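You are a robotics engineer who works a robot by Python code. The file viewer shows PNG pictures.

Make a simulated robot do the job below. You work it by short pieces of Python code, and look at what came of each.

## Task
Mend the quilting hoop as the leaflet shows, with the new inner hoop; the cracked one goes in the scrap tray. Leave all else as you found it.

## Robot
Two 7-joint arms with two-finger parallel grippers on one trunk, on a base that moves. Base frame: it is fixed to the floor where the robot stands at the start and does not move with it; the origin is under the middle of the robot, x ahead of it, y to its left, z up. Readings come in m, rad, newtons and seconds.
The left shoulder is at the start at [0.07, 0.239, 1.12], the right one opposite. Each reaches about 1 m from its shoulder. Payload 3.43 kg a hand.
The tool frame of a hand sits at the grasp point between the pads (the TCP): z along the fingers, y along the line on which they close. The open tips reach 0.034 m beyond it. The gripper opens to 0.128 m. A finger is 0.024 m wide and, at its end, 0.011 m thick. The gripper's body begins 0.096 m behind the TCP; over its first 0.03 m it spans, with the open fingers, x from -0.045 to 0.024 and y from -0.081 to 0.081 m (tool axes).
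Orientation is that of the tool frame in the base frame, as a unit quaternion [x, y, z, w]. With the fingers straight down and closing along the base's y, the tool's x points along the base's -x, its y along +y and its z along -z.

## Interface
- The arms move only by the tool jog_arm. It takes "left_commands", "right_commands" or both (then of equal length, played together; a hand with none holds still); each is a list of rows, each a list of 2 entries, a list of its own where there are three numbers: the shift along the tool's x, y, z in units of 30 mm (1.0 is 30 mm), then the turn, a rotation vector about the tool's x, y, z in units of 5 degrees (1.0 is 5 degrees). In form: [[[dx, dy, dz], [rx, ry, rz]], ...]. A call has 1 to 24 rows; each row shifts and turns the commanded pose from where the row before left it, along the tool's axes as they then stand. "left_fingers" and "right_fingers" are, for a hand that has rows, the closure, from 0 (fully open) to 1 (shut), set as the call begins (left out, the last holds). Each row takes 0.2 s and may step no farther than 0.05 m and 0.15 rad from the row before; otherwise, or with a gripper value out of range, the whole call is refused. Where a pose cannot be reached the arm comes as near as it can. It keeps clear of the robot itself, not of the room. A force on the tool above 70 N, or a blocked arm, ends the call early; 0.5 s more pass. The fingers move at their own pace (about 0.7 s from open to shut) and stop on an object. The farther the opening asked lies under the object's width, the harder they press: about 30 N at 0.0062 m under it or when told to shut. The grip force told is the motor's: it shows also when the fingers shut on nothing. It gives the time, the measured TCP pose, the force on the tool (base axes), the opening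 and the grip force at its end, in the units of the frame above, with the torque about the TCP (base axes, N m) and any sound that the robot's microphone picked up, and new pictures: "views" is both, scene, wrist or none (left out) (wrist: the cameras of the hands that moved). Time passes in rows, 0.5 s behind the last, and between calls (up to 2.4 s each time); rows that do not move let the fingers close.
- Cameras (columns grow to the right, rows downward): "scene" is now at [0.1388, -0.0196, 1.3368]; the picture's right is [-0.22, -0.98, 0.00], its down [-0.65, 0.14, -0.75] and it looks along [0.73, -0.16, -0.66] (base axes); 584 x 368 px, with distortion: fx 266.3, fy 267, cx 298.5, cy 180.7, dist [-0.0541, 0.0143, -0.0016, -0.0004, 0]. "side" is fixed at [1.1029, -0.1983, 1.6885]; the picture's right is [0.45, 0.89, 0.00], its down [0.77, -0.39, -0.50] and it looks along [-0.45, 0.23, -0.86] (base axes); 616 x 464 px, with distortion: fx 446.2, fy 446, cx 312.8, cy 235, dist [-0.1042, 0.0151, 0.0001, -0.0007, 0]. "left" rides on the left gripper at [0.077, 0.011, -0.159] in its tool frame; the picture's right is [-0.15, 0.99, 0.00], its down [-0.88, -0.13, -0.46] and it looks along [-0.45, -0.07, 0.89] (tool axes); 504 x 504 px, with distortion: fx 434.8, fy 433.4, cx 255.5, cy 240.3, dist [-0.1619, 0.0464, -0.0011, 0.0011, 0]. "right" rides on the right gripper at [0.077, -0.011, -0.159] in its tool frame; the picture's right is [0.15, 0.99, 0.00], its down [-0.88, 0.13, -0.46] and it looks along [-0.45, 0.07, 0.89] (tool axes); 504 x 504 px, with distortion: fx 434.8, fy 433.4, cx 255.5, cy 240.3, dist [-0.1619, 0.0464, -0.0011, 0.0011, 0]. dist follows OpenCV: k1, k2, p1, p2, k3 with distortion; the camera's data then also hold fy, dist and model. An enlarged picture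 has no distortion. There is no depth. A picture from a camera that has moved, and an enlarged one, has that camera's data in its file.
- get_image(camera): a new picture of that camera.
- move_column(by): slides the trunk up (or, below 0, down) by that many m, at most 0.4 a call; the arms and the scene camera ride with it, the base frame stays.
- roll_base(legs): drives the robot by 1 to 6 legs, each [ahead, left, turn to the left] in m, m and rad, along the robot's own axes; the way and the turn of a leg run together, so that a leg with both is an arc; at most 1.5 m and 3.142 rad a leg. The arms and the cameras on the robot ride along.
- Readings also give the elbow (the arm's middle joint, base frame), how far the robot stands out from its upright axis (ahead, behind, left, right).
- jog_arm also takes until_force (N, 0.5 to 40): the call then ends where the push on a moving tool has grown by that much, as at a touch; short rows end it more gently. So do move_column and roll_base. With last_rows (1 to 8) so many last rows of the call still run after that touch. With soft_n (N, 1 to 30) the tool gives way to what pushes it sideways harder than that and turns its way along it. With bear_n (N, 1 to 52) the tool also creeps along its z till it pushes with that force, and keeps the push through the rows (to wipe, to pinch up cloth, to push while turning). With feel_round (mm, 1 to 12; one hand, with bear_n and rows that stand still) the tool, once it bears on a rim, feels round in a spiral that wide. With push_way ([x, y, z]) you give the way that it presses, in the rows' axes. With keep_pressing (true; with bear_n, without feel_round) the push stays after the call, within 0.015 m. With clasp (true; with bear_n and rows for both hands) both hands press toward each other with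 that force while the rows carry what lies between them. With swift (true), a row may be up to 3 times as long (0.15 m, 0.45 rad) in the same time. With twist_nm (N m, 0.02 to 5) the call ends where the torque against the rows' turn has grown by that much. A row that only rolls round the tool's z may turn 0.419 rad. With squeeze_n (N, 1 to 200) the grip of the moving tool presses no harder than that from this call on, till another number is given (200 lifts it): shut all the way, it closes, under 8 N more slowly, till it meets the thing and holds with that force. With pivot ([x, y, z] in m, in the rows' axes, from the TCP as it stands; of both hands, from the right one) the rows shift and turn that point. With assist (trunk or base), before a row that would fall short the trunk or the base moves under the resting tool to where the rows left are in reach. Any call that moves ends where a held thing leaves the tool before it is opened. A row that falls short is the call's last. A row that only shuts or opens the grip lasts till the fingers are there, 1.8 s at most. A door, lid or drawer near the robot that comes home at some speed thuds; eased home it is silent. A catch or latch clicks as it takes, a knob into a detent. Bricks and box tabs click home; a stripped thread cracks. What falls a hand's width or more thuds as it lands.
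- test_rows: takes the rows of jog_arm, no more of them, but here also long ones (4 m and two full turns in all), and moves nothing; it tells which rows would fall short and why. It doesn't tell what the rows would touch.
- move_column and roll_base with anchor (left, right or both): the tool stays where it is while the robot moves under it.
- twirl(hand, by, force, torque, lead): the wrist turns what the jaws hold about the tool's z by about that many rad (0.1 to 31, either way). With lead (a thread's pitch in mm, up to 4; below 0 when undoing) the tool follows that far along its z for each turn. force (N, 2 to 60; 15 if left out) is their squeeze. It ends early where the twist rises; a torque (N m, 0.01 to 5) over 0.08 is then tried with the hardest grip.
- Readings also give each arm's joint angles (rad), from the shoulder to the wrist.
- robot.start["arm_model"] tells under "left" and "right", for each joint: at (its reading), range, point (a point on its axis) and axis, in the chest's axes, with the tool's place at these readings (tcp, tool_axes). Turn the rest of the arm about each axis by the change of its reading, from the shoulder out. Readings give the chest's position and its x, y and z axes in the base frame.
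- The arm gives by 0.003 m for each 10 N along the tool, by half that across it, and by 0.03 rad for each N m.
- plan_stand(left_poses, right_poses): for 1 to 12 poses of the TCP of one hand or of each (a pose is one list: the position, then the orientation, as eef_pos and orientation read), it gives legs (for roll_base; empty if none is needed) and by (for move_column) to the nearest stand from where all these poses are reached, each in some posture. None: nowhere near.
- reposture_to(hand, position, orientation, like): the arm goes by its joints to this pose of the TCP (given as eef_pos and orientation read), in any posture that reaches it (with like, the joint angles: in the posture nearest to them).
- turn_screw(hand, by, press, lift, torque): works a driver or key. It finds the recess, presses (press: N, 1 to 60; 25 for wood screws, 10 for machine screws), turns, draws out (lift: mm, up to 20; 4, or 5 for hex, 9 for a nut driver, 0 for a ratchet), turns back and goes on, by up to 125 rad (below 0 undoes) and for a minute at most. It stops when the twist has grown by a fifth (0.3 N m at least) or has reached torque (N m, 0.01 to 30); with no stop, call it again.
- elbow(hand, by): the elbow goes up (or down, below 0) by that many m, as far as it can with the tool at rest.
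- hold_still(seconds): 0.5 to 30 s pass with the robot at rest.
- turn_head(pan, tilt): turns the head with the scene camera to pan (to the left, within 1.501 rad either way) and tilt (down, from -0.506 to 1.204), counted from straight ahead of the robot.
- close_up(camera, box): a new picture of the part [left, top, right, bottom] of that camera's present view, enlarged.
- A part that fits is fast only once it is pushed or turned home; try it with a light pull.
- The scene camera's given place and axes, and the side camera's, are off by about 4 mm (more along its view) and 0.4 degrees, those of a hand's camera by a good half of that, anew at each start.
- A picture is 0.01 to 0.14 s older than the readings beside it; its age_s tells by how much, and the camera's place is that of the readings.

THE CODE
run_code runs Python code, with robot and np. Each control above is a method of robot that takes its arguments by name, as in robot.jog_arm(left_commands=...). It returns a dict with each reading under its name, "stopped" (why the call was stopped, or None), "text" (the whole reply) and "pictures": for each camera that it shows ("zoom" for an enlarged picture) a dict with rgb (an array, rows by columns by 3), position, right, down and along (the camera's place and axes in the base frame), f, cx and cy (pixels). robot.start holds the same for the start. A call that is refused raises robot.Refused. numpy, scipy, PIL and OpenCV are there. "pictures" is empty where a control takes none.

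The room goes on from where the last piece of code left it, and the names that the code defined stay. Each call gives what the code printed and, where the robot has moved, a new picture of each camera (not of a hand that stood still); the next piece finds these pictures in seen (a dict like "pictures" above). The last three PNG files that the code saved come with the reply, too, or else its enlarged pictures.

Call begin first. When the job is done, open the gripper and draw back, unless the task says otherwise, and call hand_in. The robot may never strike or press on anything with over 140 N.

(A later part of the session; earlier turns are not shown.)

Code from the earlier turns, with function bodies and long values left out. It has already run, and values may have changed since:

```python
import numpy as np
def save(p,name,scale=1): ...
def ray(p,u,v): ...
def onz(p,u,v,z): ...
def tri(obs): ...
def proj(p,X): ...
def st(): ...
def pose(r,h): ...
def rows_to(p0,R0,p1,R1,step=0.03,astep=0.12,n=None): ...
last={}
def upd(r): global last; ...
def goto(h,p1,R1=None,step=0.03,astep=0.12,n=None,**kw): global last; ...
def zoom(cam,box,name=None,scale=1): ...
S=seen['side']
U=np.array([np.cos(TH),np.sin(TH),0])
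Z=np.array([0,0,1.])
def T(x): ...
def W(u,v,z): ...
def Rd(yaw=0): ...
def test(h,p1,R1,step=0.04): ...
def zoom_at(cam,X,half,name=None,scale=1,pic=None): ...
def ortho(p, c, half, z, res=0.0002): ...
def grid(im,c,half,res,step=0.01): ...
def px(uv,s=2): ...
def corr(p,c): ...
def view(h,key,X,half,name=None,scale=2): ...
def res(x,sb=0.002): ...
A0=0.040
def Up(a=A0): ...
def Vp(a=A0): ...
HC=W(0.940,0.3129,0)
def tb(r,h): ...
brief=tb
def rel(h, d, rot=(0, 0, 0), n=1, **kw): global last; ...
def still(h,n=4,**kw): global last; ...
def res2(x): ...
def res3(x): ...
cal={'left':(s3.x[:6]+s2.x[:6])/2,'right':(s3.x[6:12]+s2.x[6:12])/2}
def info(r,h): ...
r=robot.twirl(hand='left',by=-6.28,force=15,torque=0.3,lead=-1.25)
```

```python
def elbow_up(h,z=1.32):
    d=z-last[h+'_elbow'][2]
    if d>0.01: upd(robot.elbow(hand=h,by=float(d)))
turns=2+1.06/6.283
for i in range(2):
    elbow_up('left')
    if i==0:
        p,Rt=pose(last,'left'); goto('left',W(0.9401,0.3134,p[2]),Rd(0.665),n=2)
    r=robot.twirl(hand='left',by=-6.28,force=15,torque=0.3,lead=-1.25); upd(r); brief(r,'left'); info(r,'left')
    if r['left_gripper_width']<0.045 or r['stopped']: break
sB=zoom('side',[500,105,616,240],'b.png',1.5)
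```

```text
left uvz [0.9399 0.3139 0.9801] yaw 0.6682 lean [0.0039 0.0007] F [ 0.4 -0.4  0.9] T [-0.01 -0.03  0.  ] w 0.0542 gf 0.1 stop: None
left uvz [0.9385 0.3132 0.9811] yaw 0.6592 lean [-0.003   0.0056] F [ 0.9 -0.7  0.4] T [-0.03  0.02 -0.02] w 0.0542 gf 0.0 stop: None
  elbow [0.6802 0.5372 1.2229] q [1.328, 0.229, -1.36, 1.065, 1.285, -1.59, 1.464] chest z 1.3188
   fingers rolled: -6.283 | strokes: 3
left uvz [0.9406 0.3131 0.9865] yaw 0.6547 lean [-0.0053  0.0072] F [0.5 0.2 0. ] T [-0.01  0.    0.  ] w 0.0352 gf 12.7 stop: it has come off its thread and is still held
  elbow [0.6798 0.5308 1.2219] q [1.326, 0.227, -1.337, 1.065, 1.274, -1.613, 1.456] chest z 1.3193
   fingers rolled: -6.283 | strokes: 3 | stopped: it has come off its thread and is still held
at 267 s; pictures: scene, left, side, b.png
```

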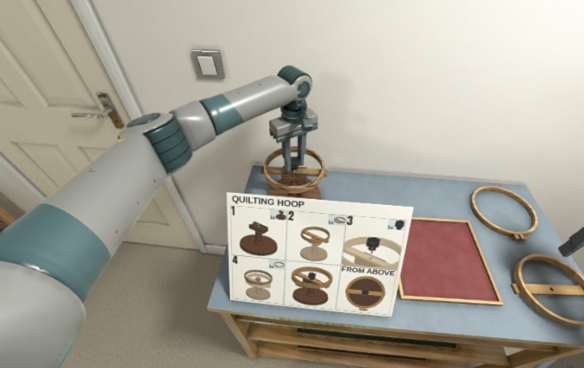

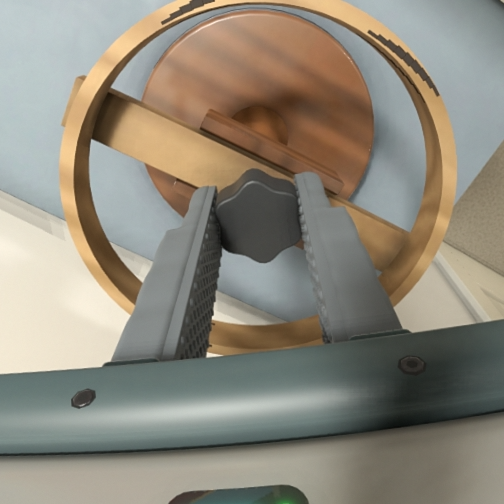

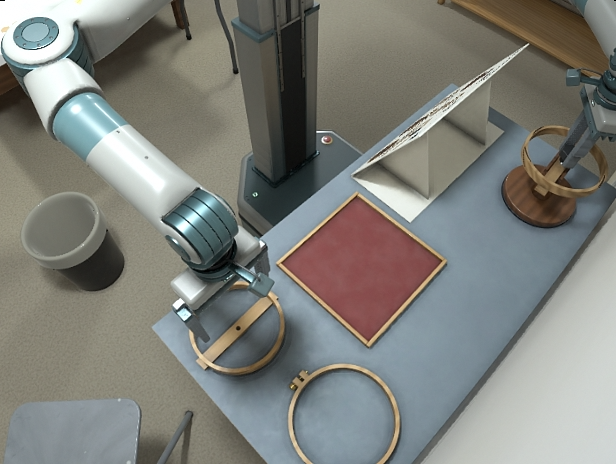

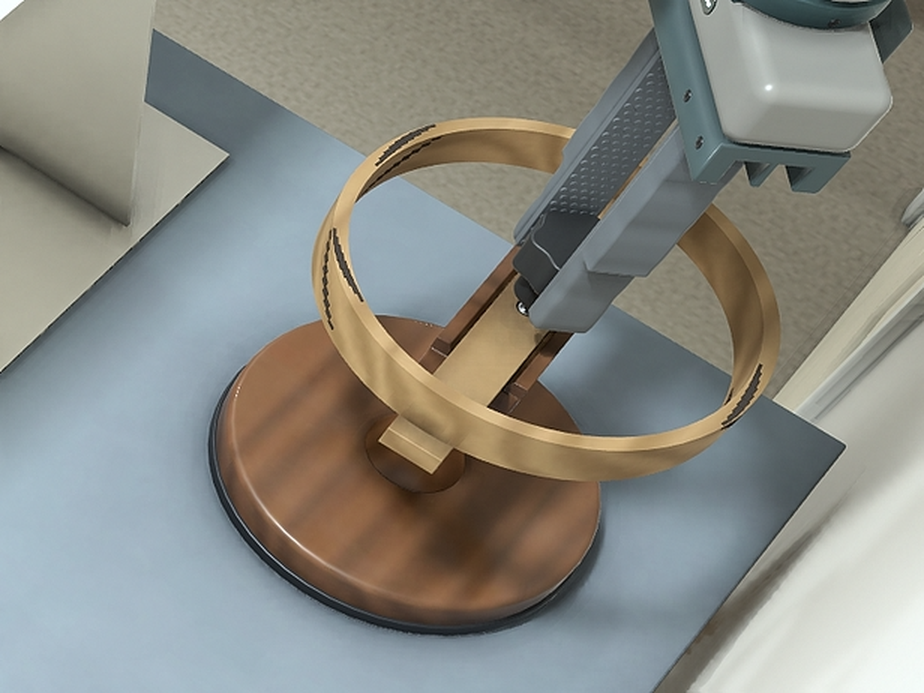

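```python
r=still('left',n=4,left_fingers=1.0,squeeze_n=200)
KNOB_OFF=pose(last,'left')
kv=view('left','k4',pose(last,'left')[0]-0.012*Z,110)
r=rel('left',0.015*Z,n=10,until_force=5)
if not r['stopped']: r=rel('left',0.05*Z,n=6)
elbow_up('left',1.33)
sB=zoom('side',[500,105,616,240],'b.png',1.5)
zoom_at('scene',W(0.94,0.3127,0.96),40,'a.png',1.5);
```

```text
left uvz [0.9406 0.3131 0.9868] yaw 0.6547 lean [-0.0053  0.0072] F [-1.3 -0.7  0. ] T [0.01 0.02 0.04] w 0.0348 gf 29.3 stop: None
left uvz [0.9392 0.3144 1.0019] yaw 0.6547 lean [-0.0056  0.0092] F [ 0.5 -0.4 -0.3] T [ 0.02  0.02 -0.03] w 0.0348 gf 29.3 stop: None
left uvz [0.9406 0.3131 1.0517] yaw 0.6547 lean [-0.0056  0.0092] F [-0.1  0.8 -0.2] T [ 0.02 -0.01  0.  ] w 0.0348 gf 29.1 stop: None
at 274 s; pictures: scene, left, side, b.png, a.png
```

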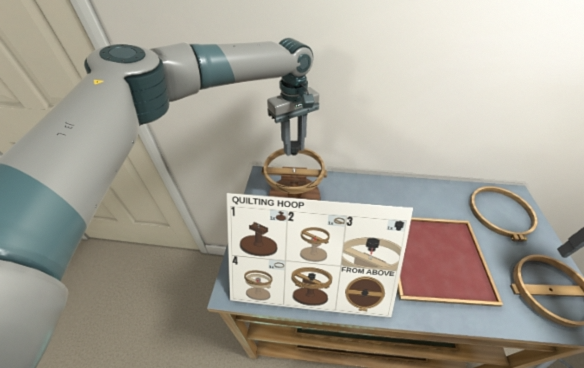

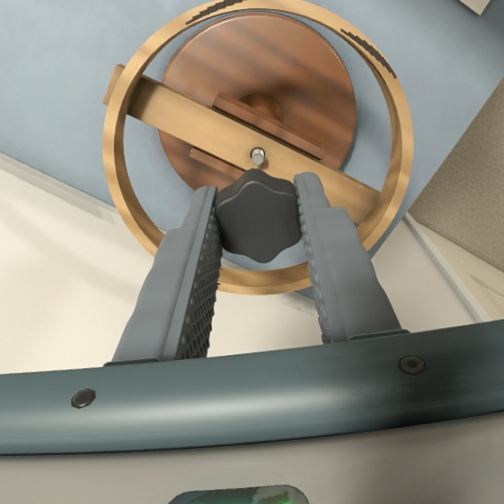

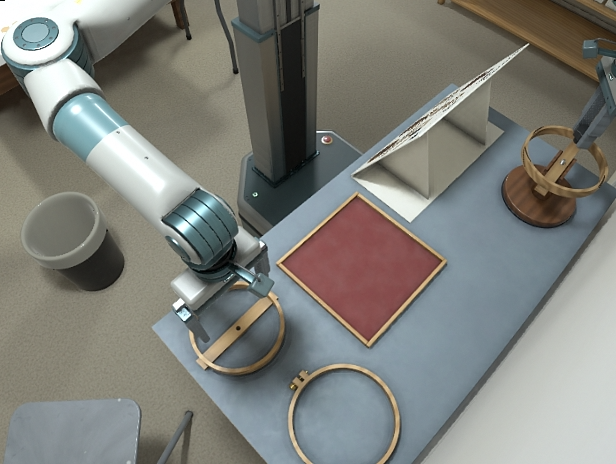

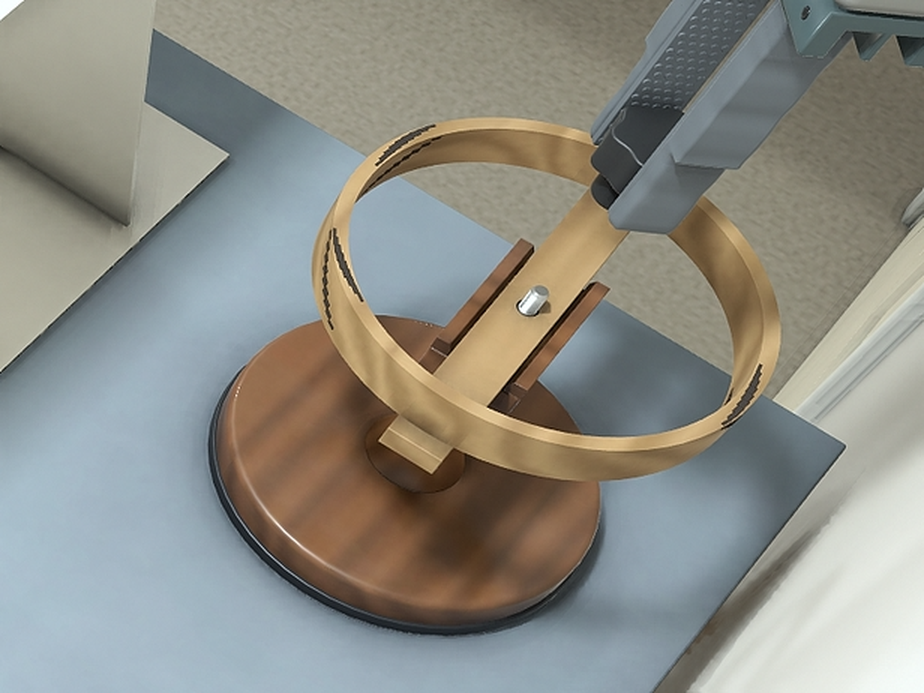

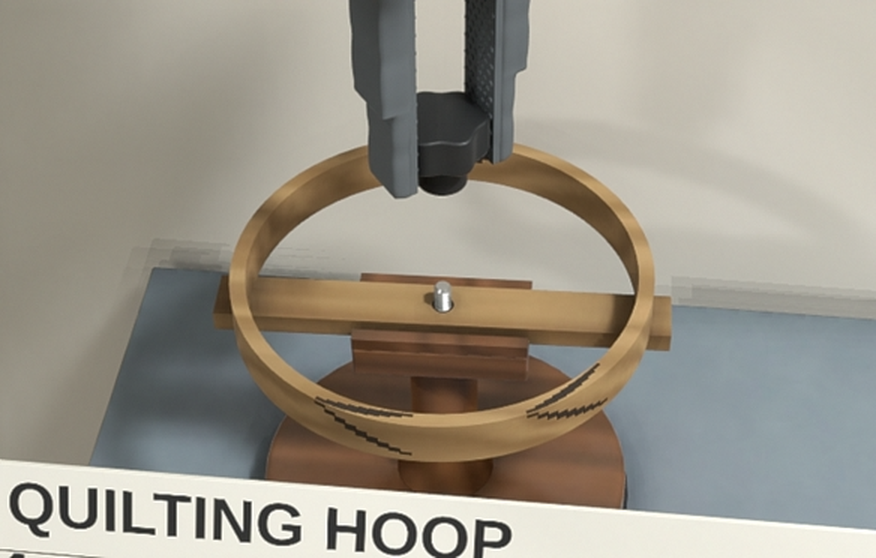

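```python
ST=W(0.940,0.3127,0.946)
pS=view('left','stud1',ST,60,'a.png'); KNOB_HOVER=pose(last,'left'); print(T(KNOB_HOVER[0]))
RKN=KNOB_HOVER[1]
r=rel('left',0.10*Z,n=5)
r=goto('left',W(0.80,0.66,1.17),RKN,step=0.025); info(r,'left')
RI=Rd(-np.pi/2+A0)
GI=HC-0.066*Vp()
r=goto('right',W(0.84,-0.15,1.10),RI)
print(test('right',GI+1.06*Z,RI)); print(test('right',GI+0.958*Z,RI))
```

```text
[0.9407 0.3128 1.0519]
left uvz [0.9395 0.3136 1.153 ] yaw 0.6547 lean [-0.0076  0.0088] F [ 0.1 -0.8  0. ] T [-0.    0.03  0.01] w 0.0348 gf 28.7 stop: None
left uvz [0.8006 0.6588 1.1692] yaw 0.6547 lean [-0.0076  0.0088] F [ 0.2  0.5 -0.7] T [ 0.01  0.02 -0.03] w 0.0348 gf 28.7 stop: None
  elbow [0.5031 0.8198 1.3875] q [1.878, 1.035, -1.782, 1.644, 1.726, -1.623, 1.248] chest z 1.3185
   
right uvz [ 0.838  -0.1483  1.101 ] yaw -1.5310 lean [-0.0004 -0.0028] F [-0.3  0.3 -0.4] T [0.03 0.   0.01] w 0.128 gf 0.0 stop: None
every row is in reach
every row is in reach
at 283 s; pictures: scene, right, left, side, a.png
```

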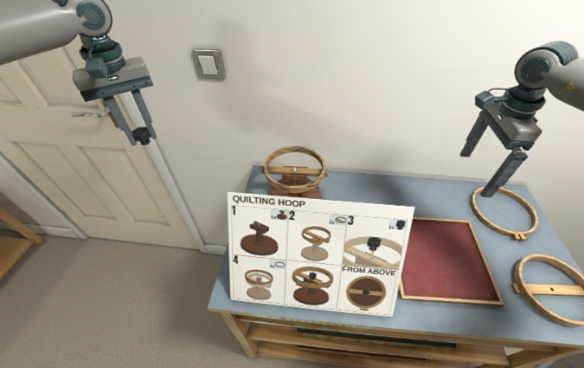

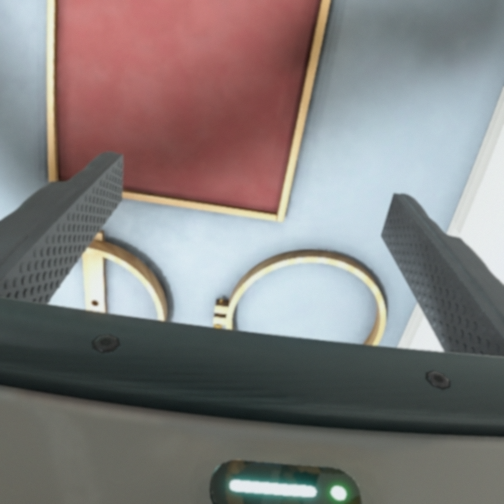

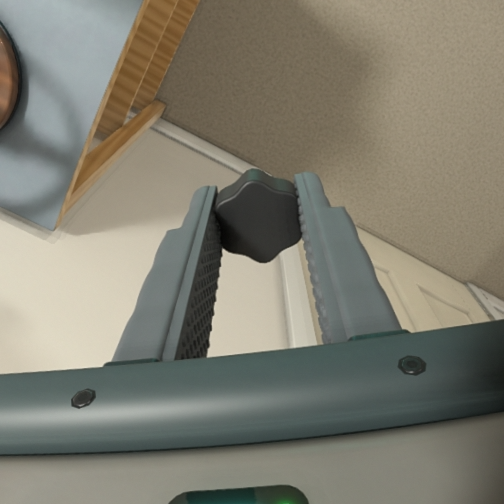

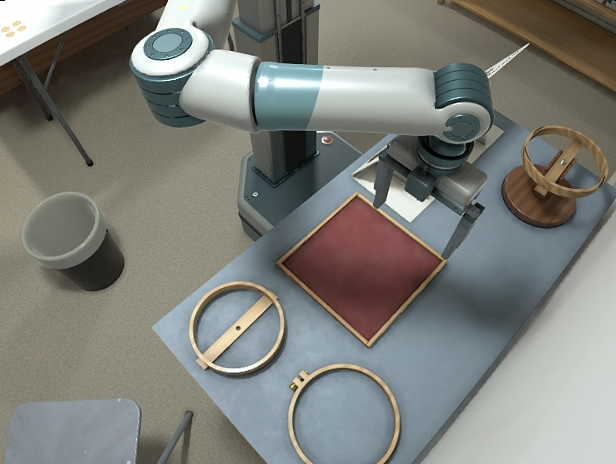

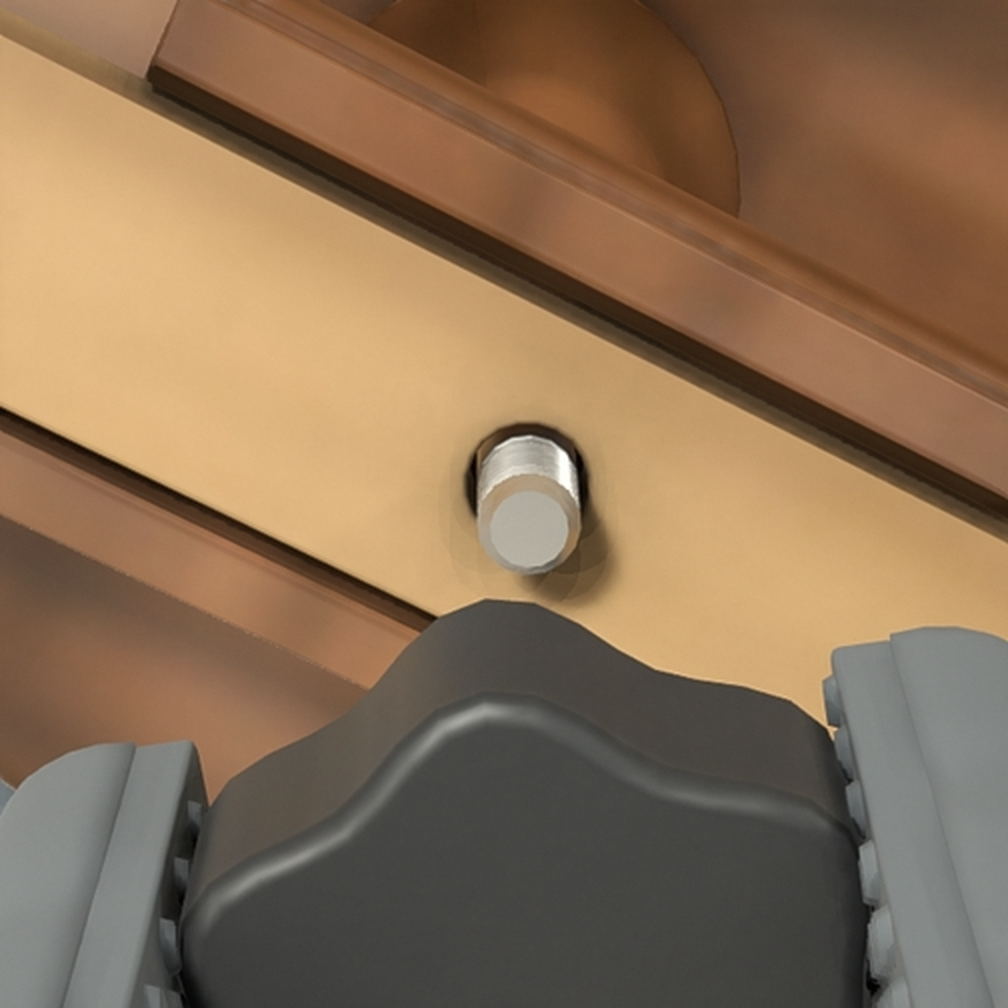

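```python
r=goto('right',GI+1.07*Z,RI,step=0.025,right_fingers=0.64); elbow_up('right',1.33); info(last,'right')
r=goto('right',GI+1.005*Z,RI,step=0.01)
p=view('right','i0',W(0.94,0.29,0.94),150,'a.png')
c=(0.94,0.28)
save(grid(ortho(corr(p,cal['right']),c,0.07,0.934,0.00015),c,0.07,0.00015),'b.png'); info(last,'right')
```

```text
right uvz [0.9454 0.2483 1.0706] yaw -1.5326 lean [ 0.0064 -0.0052] F [-0.2 -0.2 -0.1] T [-0.01  0.03 -0.03] w 0.0457 gf 0.0 stop: None
  elbow [0.6963 0.0095 1.3351] q [1.602, 0.03, -1.702, 0.908, -1.477, 1.482, -0.733] chest z 1.3255
   
right uvz [0.9411 0.2465 1.0051] yaw -1.5310 lean [-0.0084  0.0012] F [-0.3 -0.  -0.1] T [ 0.01 -0.04  0.03] w 0.0457 gf 0.0 stop: None
  elbow [0.6965 0.0148 1.2961] q [1.513, 0.019, -1.726, 0.871, -1.51, 1.412, -0.754] chest z 1.3254
at 293 s; pictures: scene, right, side, a.png, b.png
```

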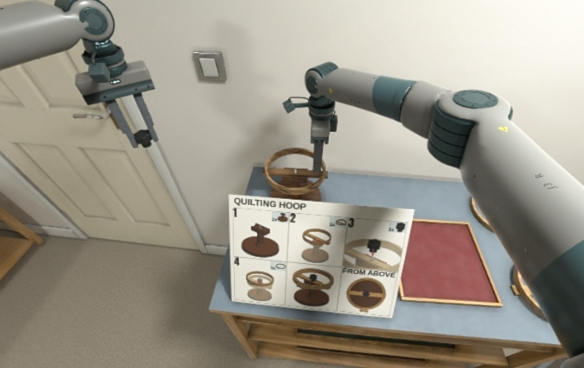

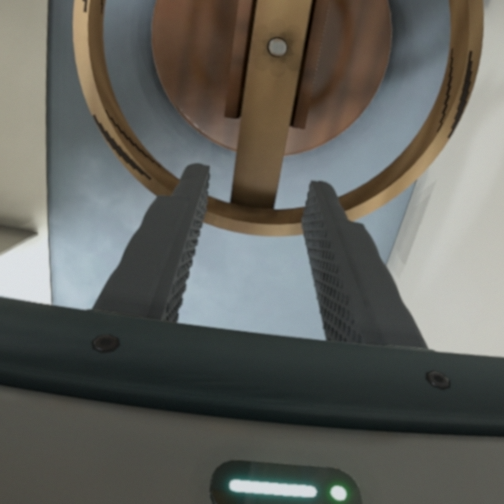

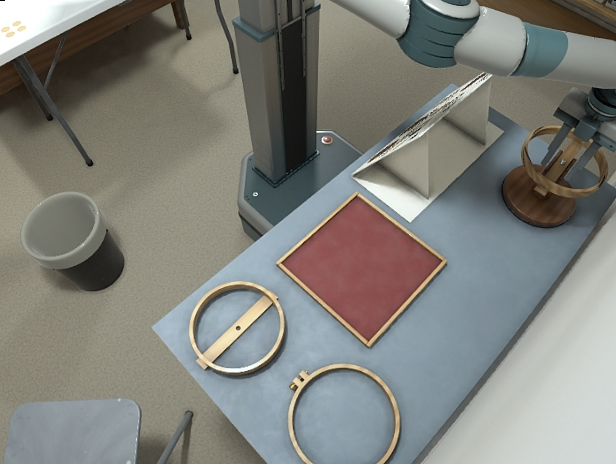

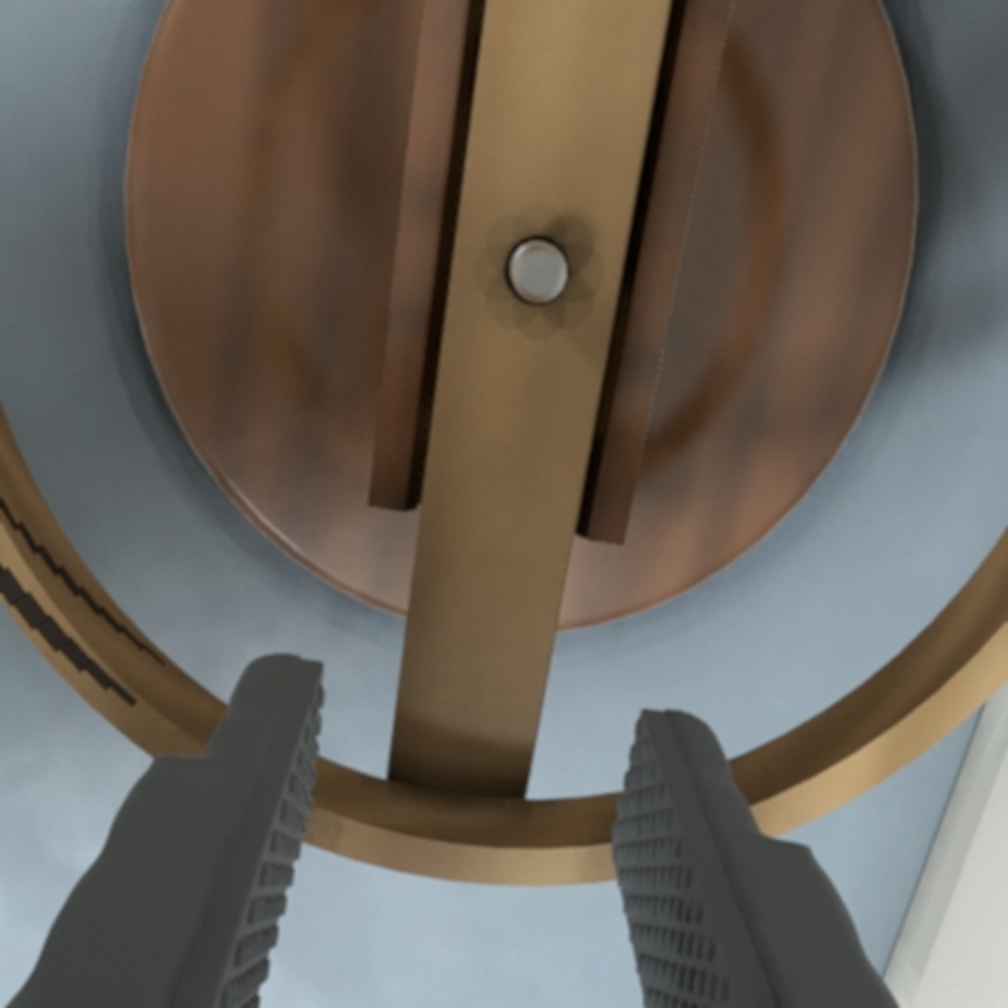

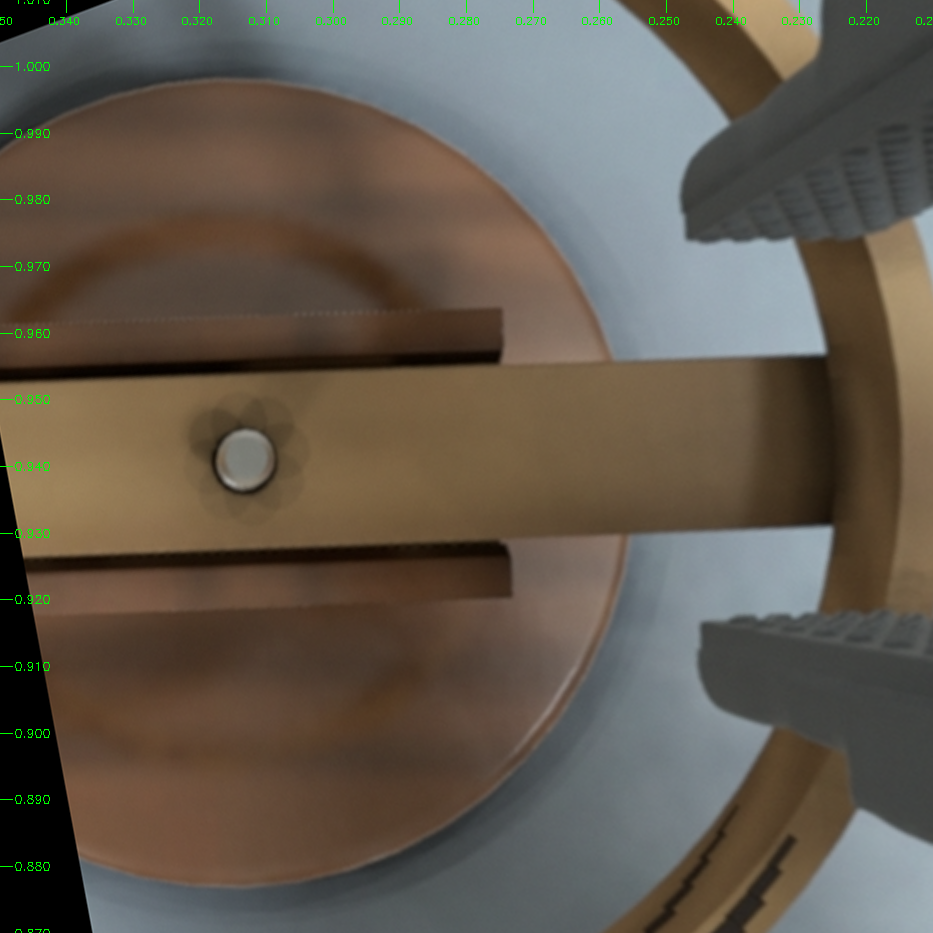

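```python
HC=W(0.9404,0.3129,0); GI=HC-0.065*Vp()
r=goto('right',GI+0.975*Z,RI,step=0.004,until_force=4)
r=goto('right',GI+0.9585*Z,RI,step=0.002,until_force=4)
r=still('right',n=6,right_fingers=1.0,squeeze_n=10)
r=still('right',n=5,right_fingers=1.0,squeeze_n=200)
IN_GRASP=pose(last,'right'); info(last,'right')
p=view('right','i1',W(0.94,0.29,0.94),150,'a.png')
sB=zoom('side',[500,105,616,240],'b.png',1.5)
```

```text
right uvz [0.9415 0.2467 0.9761] yaw -1.5338 lean [0.0004 0.0028] F [ 0.2 -0.7  0.4] T [-0.03 -0.02  0.  ] w 0.0457 gf 0.1 stop: None
right uvz [0.9438 0.2476 0.9582] yaw -1.5238 lean [0.0076 0.0033] F [-0.  -0.1  0.5] T [0.   0.01 0.01] w 0.0457 gf 0.0 stop: None
right uvz [0.9428 0.2472 0.9585] yaw -1.5182 lean [ 0.004 -0.002] F [-2.6 -0.8  0.7] T [-0.01  0.09  0.04] w 0.0258 gf 8.1 stop: None
right uvz [0.9429 0.2472 0.9585] yaw -1.5210 lean [-0.0007 -0.0056] F [-2.2 -0.1  0.7] T [0.03 0.05 0.01] w 0.0252 gf 29.2 stop: None
  elbow [0.6914 0.0283 1.2684] q [1.449, -0.01, -1.751, 0.808, -1.543, 1.356, -0.789] chest z 1.3254
at 301 s; pictures: scene, right, side, a.png, b.png
```

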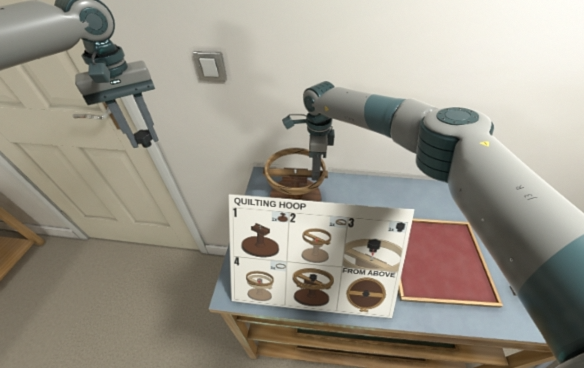

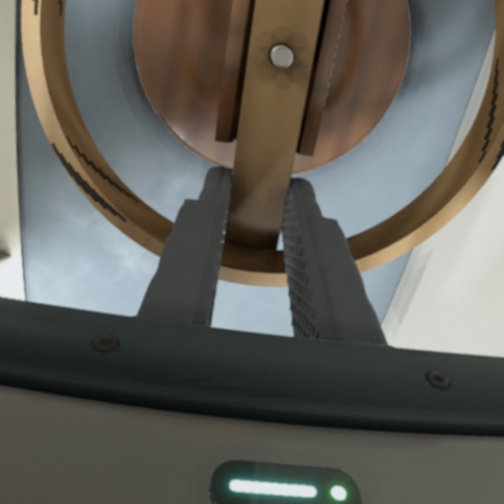

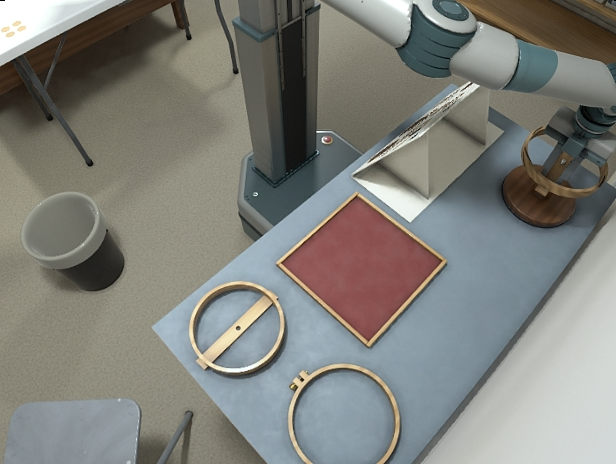

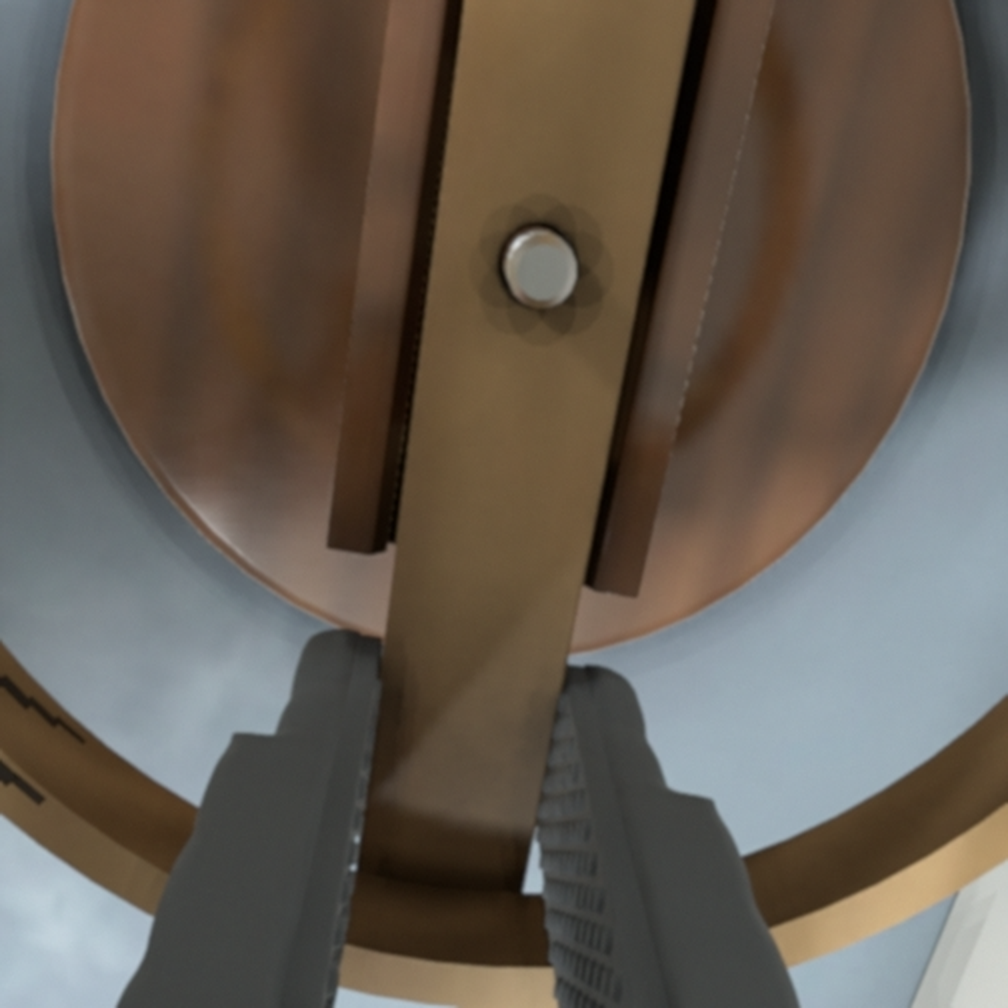

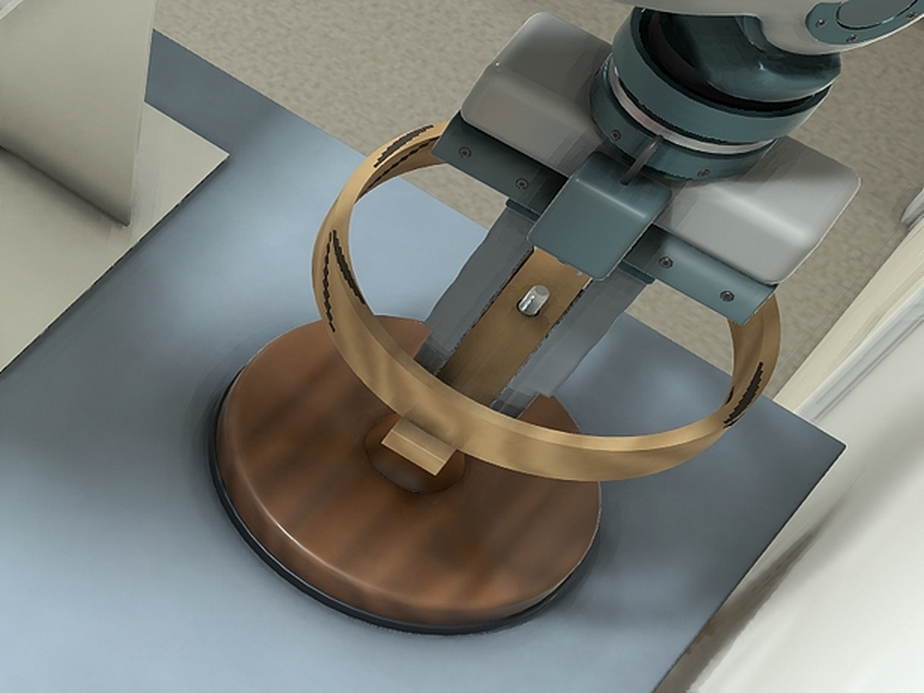

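```python
r=rel('right',-0.0004*U,n=2)
r=rel('right',0.028*Z,n=20,until_force=5)
if not r['stopped']:
    still('right')
    p=view('right','i2',W(0.94,0.29,0.96),150,'a.png')
    r=rel('right',0.03*Z,n=6,until_force=5)
sB=zoom('side',[500,105,616,240],'b.png',1.5)
```

```text
right uvz [0.9429 0.2472 0.9584] yaw -1.5210 lean [-0.0007 -0.0056] F [-2.1 -1.   0.9] T [0.04 0.08 0.03] w 0.0252 gf 29.5 stop: None
right uvz [0.9439 0.2484 0.9863] yaw -1.5226 lean [ 0.0033 -0.0076] F [ 0.7 -0.  -0.3] T [-0.04 -0.01 -0.02] w 0.0252 gf 28.7 stop: None
right uvz [0.944  0.2483 0.9864] yaw -1.5226 lean [ 0.0033 -0.0076] F [ 0.   0.  -1.1] T [-0.03  0.02  0.  ] w 0.0252 gf 29.5 stop: None
right uvz [0.9433 0.2483 1.0163] yaw -1.5226 lean [ 0.0033 -0.0076] F [-0.3  0.1 -1. ] T [-0.05 -0.02 -0.02] w 0.0252 gf 29.4 stop: None
at 309 s; pictures: scene, right, side, a.png, b.png
```

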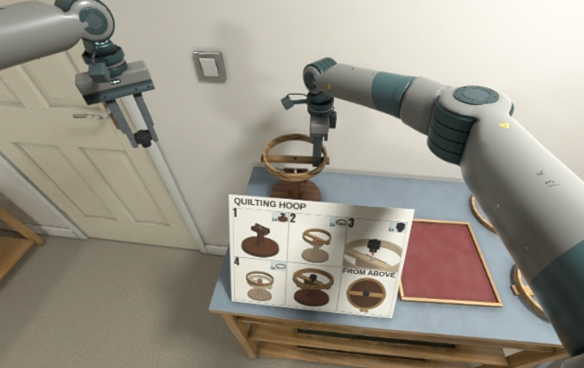

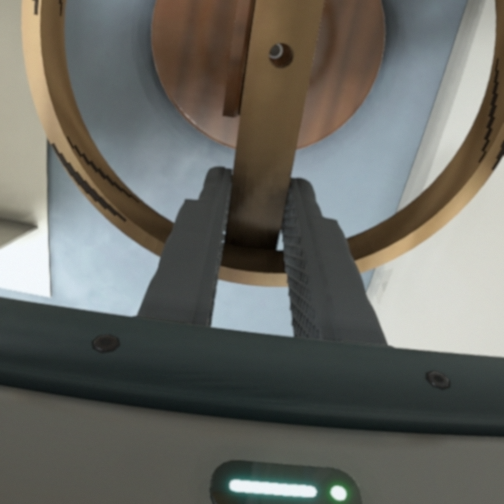

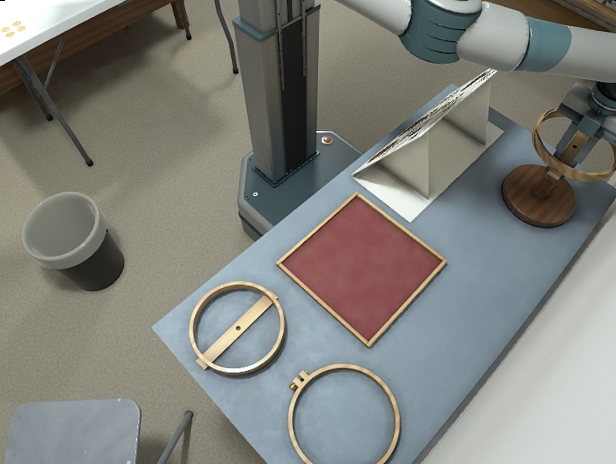

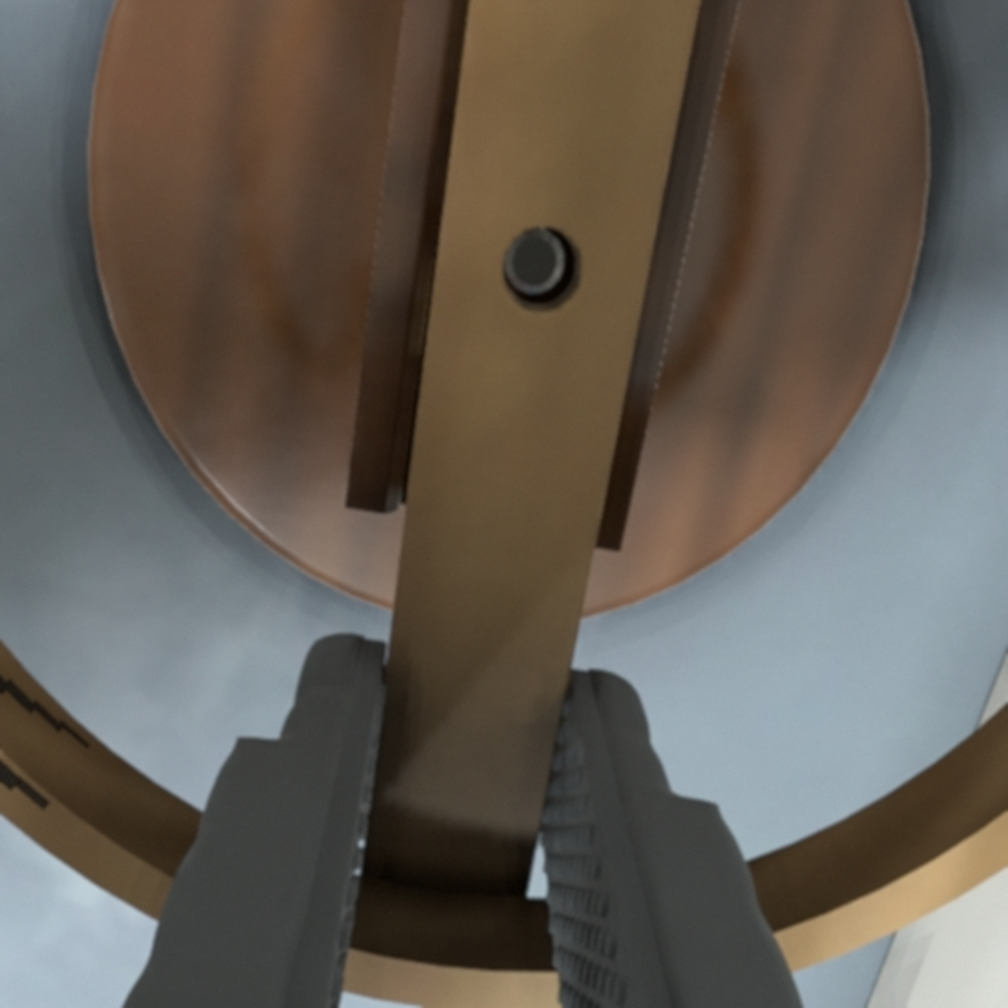

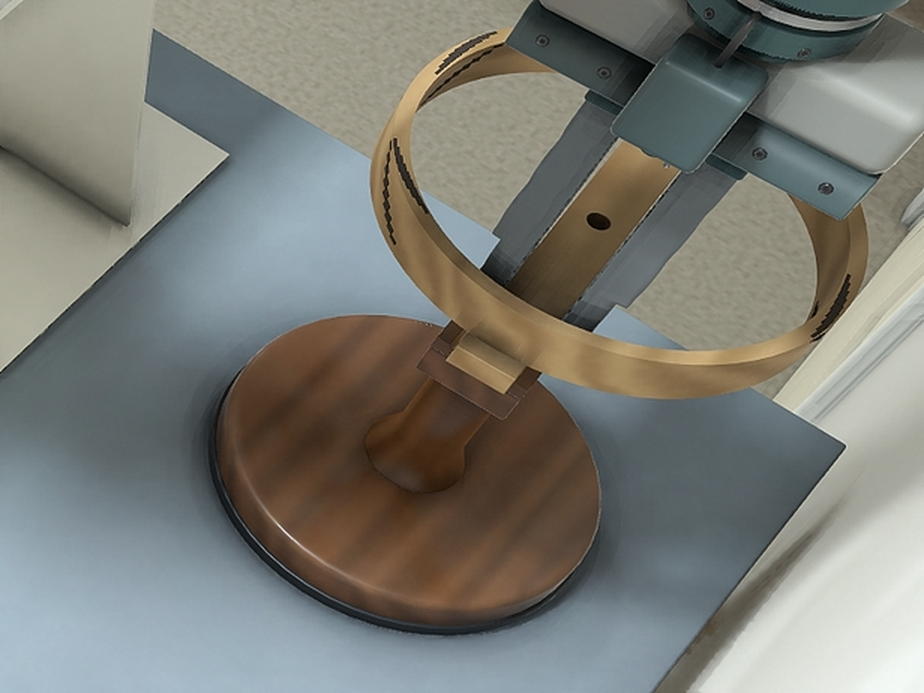

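```python
RT=Rd(-np.pi/2)
r=goto('right',W(0.93,-0.205,1.02),RT,step=0.02)
sS=zoom('side',[500,105,616,240],'b.png',1.5)
r=goto('right',W(0.751,-0.205,0.96),RT,step=0.02); info(r,'right')
upd(st())
p=robot.get_image(camera='right')['pictures']['right']; p['tool']=pose(last,'right')
c=(0.75,-0.17)
save(grid(ortho(corr(p,cal['right']),c,0.18,0.813,0.0004),c,0.18,0.0004,0.02),'a.png')
save(grid(ortho(S,c,0.18,0.813,0.0004),c,0.18,0.0004,0.02),'c.png')
```

```text
right uvz [ 0.9276 -0.2066  1.0171] yaw -1.5726 lean [0.0004 0.0028] F [ 0.2 -0.8 -0.5] T [-0.08  0.01 -0.01] w 0.0252 gf 29.8 stop: None
right uvz [ 0.7507 -0.2039  0.9587] yaw -1.5726 lean [-0.0007  0.0044] F [-0.8  0.7 -0.4] T [-0.04  0.   -0.02] w 0.0252 gf 29.0 stop: None
  elbow [ 0.4764 -0.3837  1.2908] q [1.422, 1.133, -1.724, 1.798, -1.698, 1.3, -0.878] chest z 1.3258
at 318 s; pictures: scene, right, side, b.png, a.png, c.png
```

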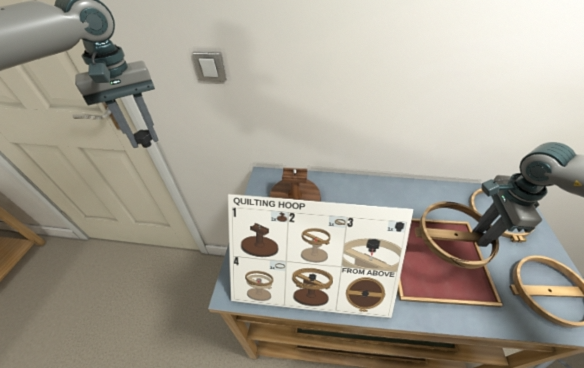

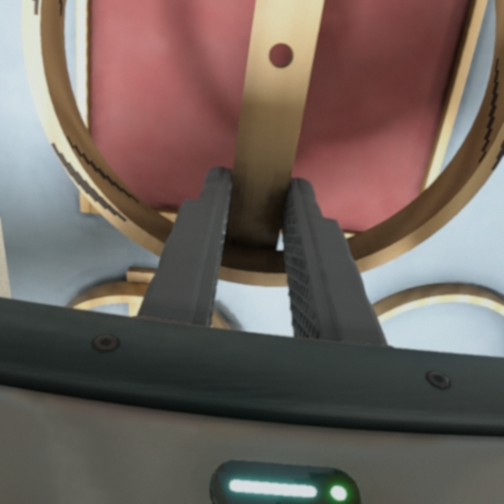

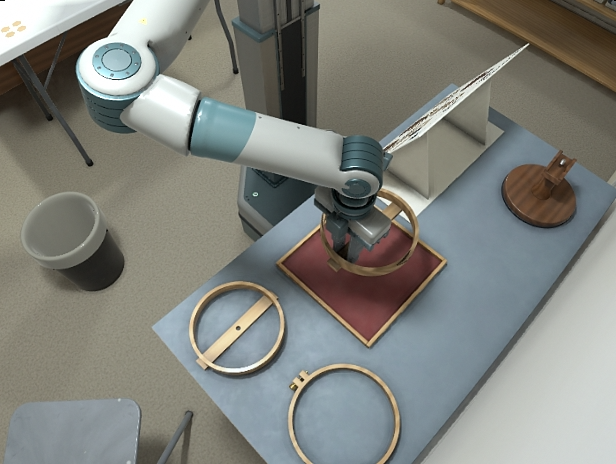

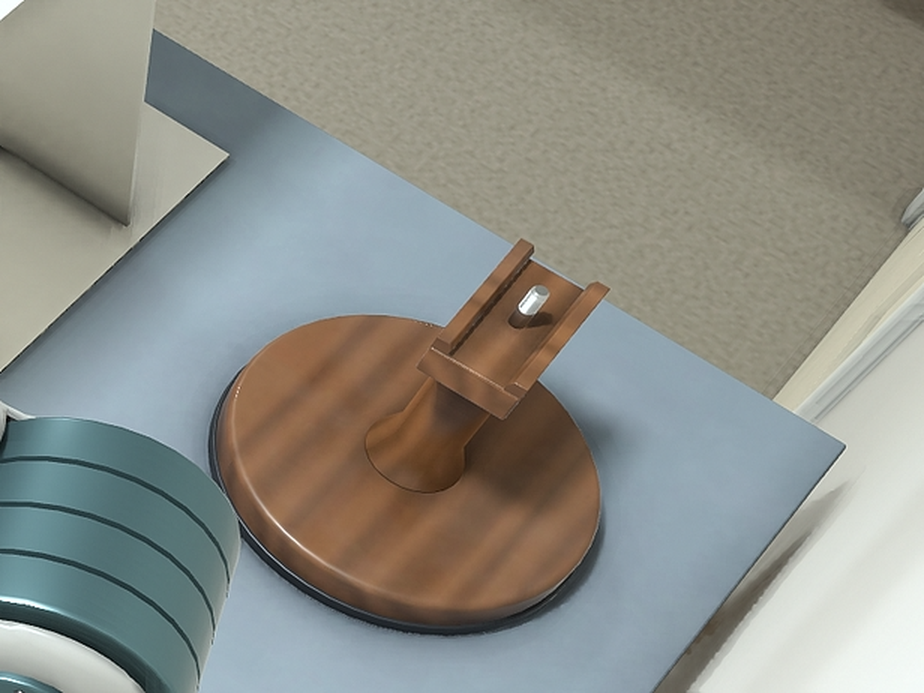

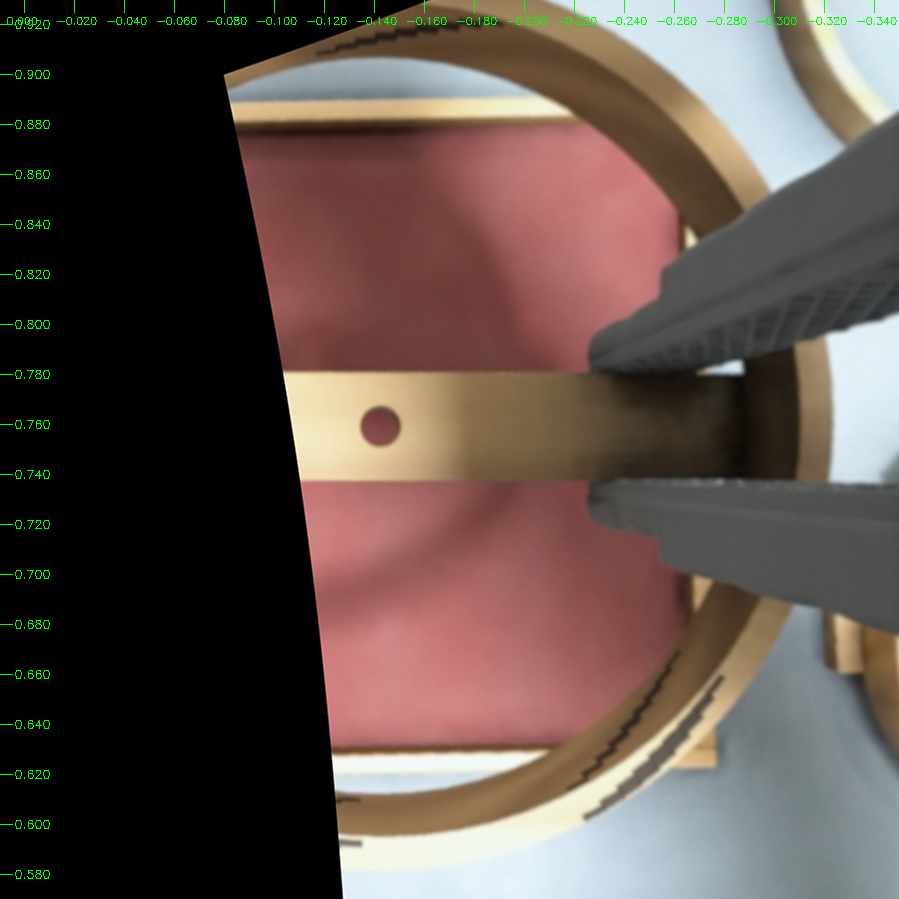

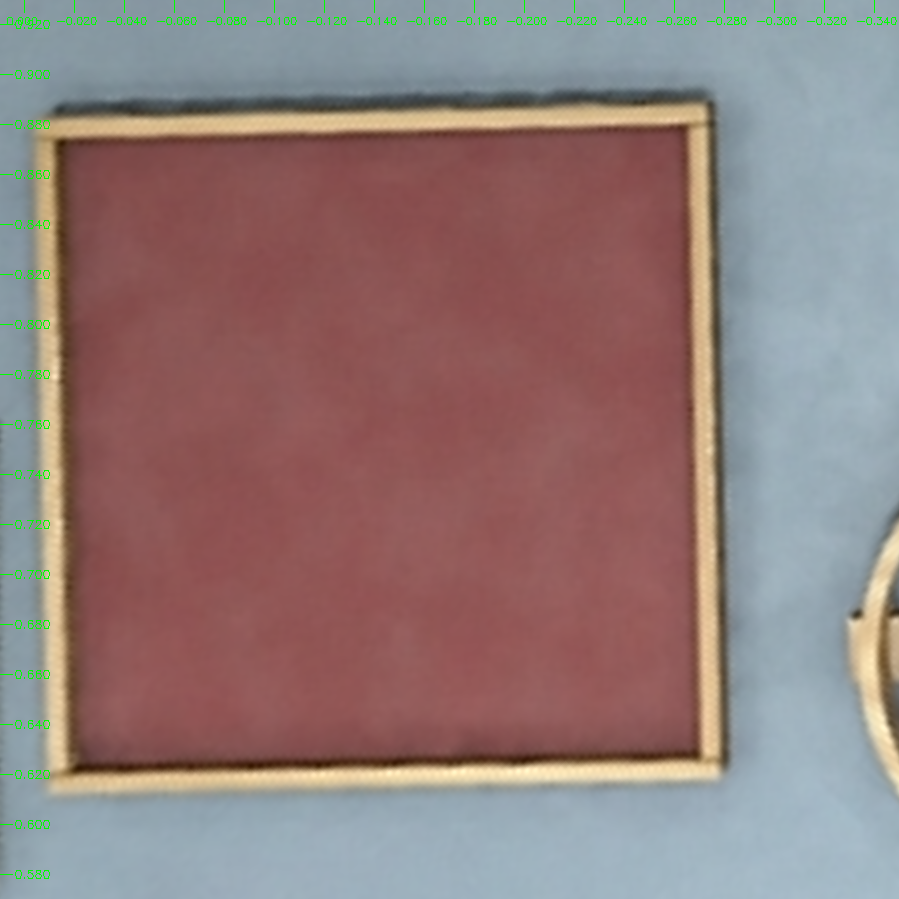

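```python
PT=W(0.7555,-0.204,0)
r=goto('right',PT+0.865*Z,RT,step=0.012)
r=goto('right',PT+0.825*Z,RT,n=24,until_force=2.5)
r=still('right')
if pose(last,'right')[0][2]<0.846:
    r=still('right',n=5,right_fingers=0.66)
    r=rel('right',0.10*Z,n=8)
```

```text
right uvz [ 0.7559 -0.2031  0.8668] yaw -1.5726 lean [ 0.0056 -0.0009] F [ 0.3  0.5 -0.2] T [-0.09 -0.    0.02] w 0.0252 gf 29.3 stop: None
right uvz [ 0.7556 -0.2026  0.8394] yaw -1.5726 lean [ 0.0056 -0.0009] F [0.1 0.5 0. ] T [-0.02  0.02 -0.04] w 0.0252 gf 29.1 stop: stopped in row 17 (right hand): the force on the tool changed by as much as was asked; the commanded pose now lies on the row's line, as far along as the tool got
right uvz [ 0.7556 -0.2027  0.8395] yaw -1.5726 lean [ 0.0056 -0.0009] F [ 0.6  0.6 -1. ] T [ 0.02  0.04 -0.01] w 0.0252 gf 29.6 stop: None
right uvz [ 0.7563 -0.2042  0.8395] yaw -1.5726 lean [-0.0021 -0.004 ] F [-0.4 -0.6  0.3] T [0.03 0.02 0.03] w 0.043 gf 0.0 stop: None
right uvz [ 0.7562 -0.2027  0.9399] yaw -1.5726 lean [-0.0021 -0.004 ] F [ 0.  -0.3  0.6] T [ 0.01 -0.03 -0.05] w 0.043 gf 0.0 stop: None
at 329 s; pictures: scene, right, side
```

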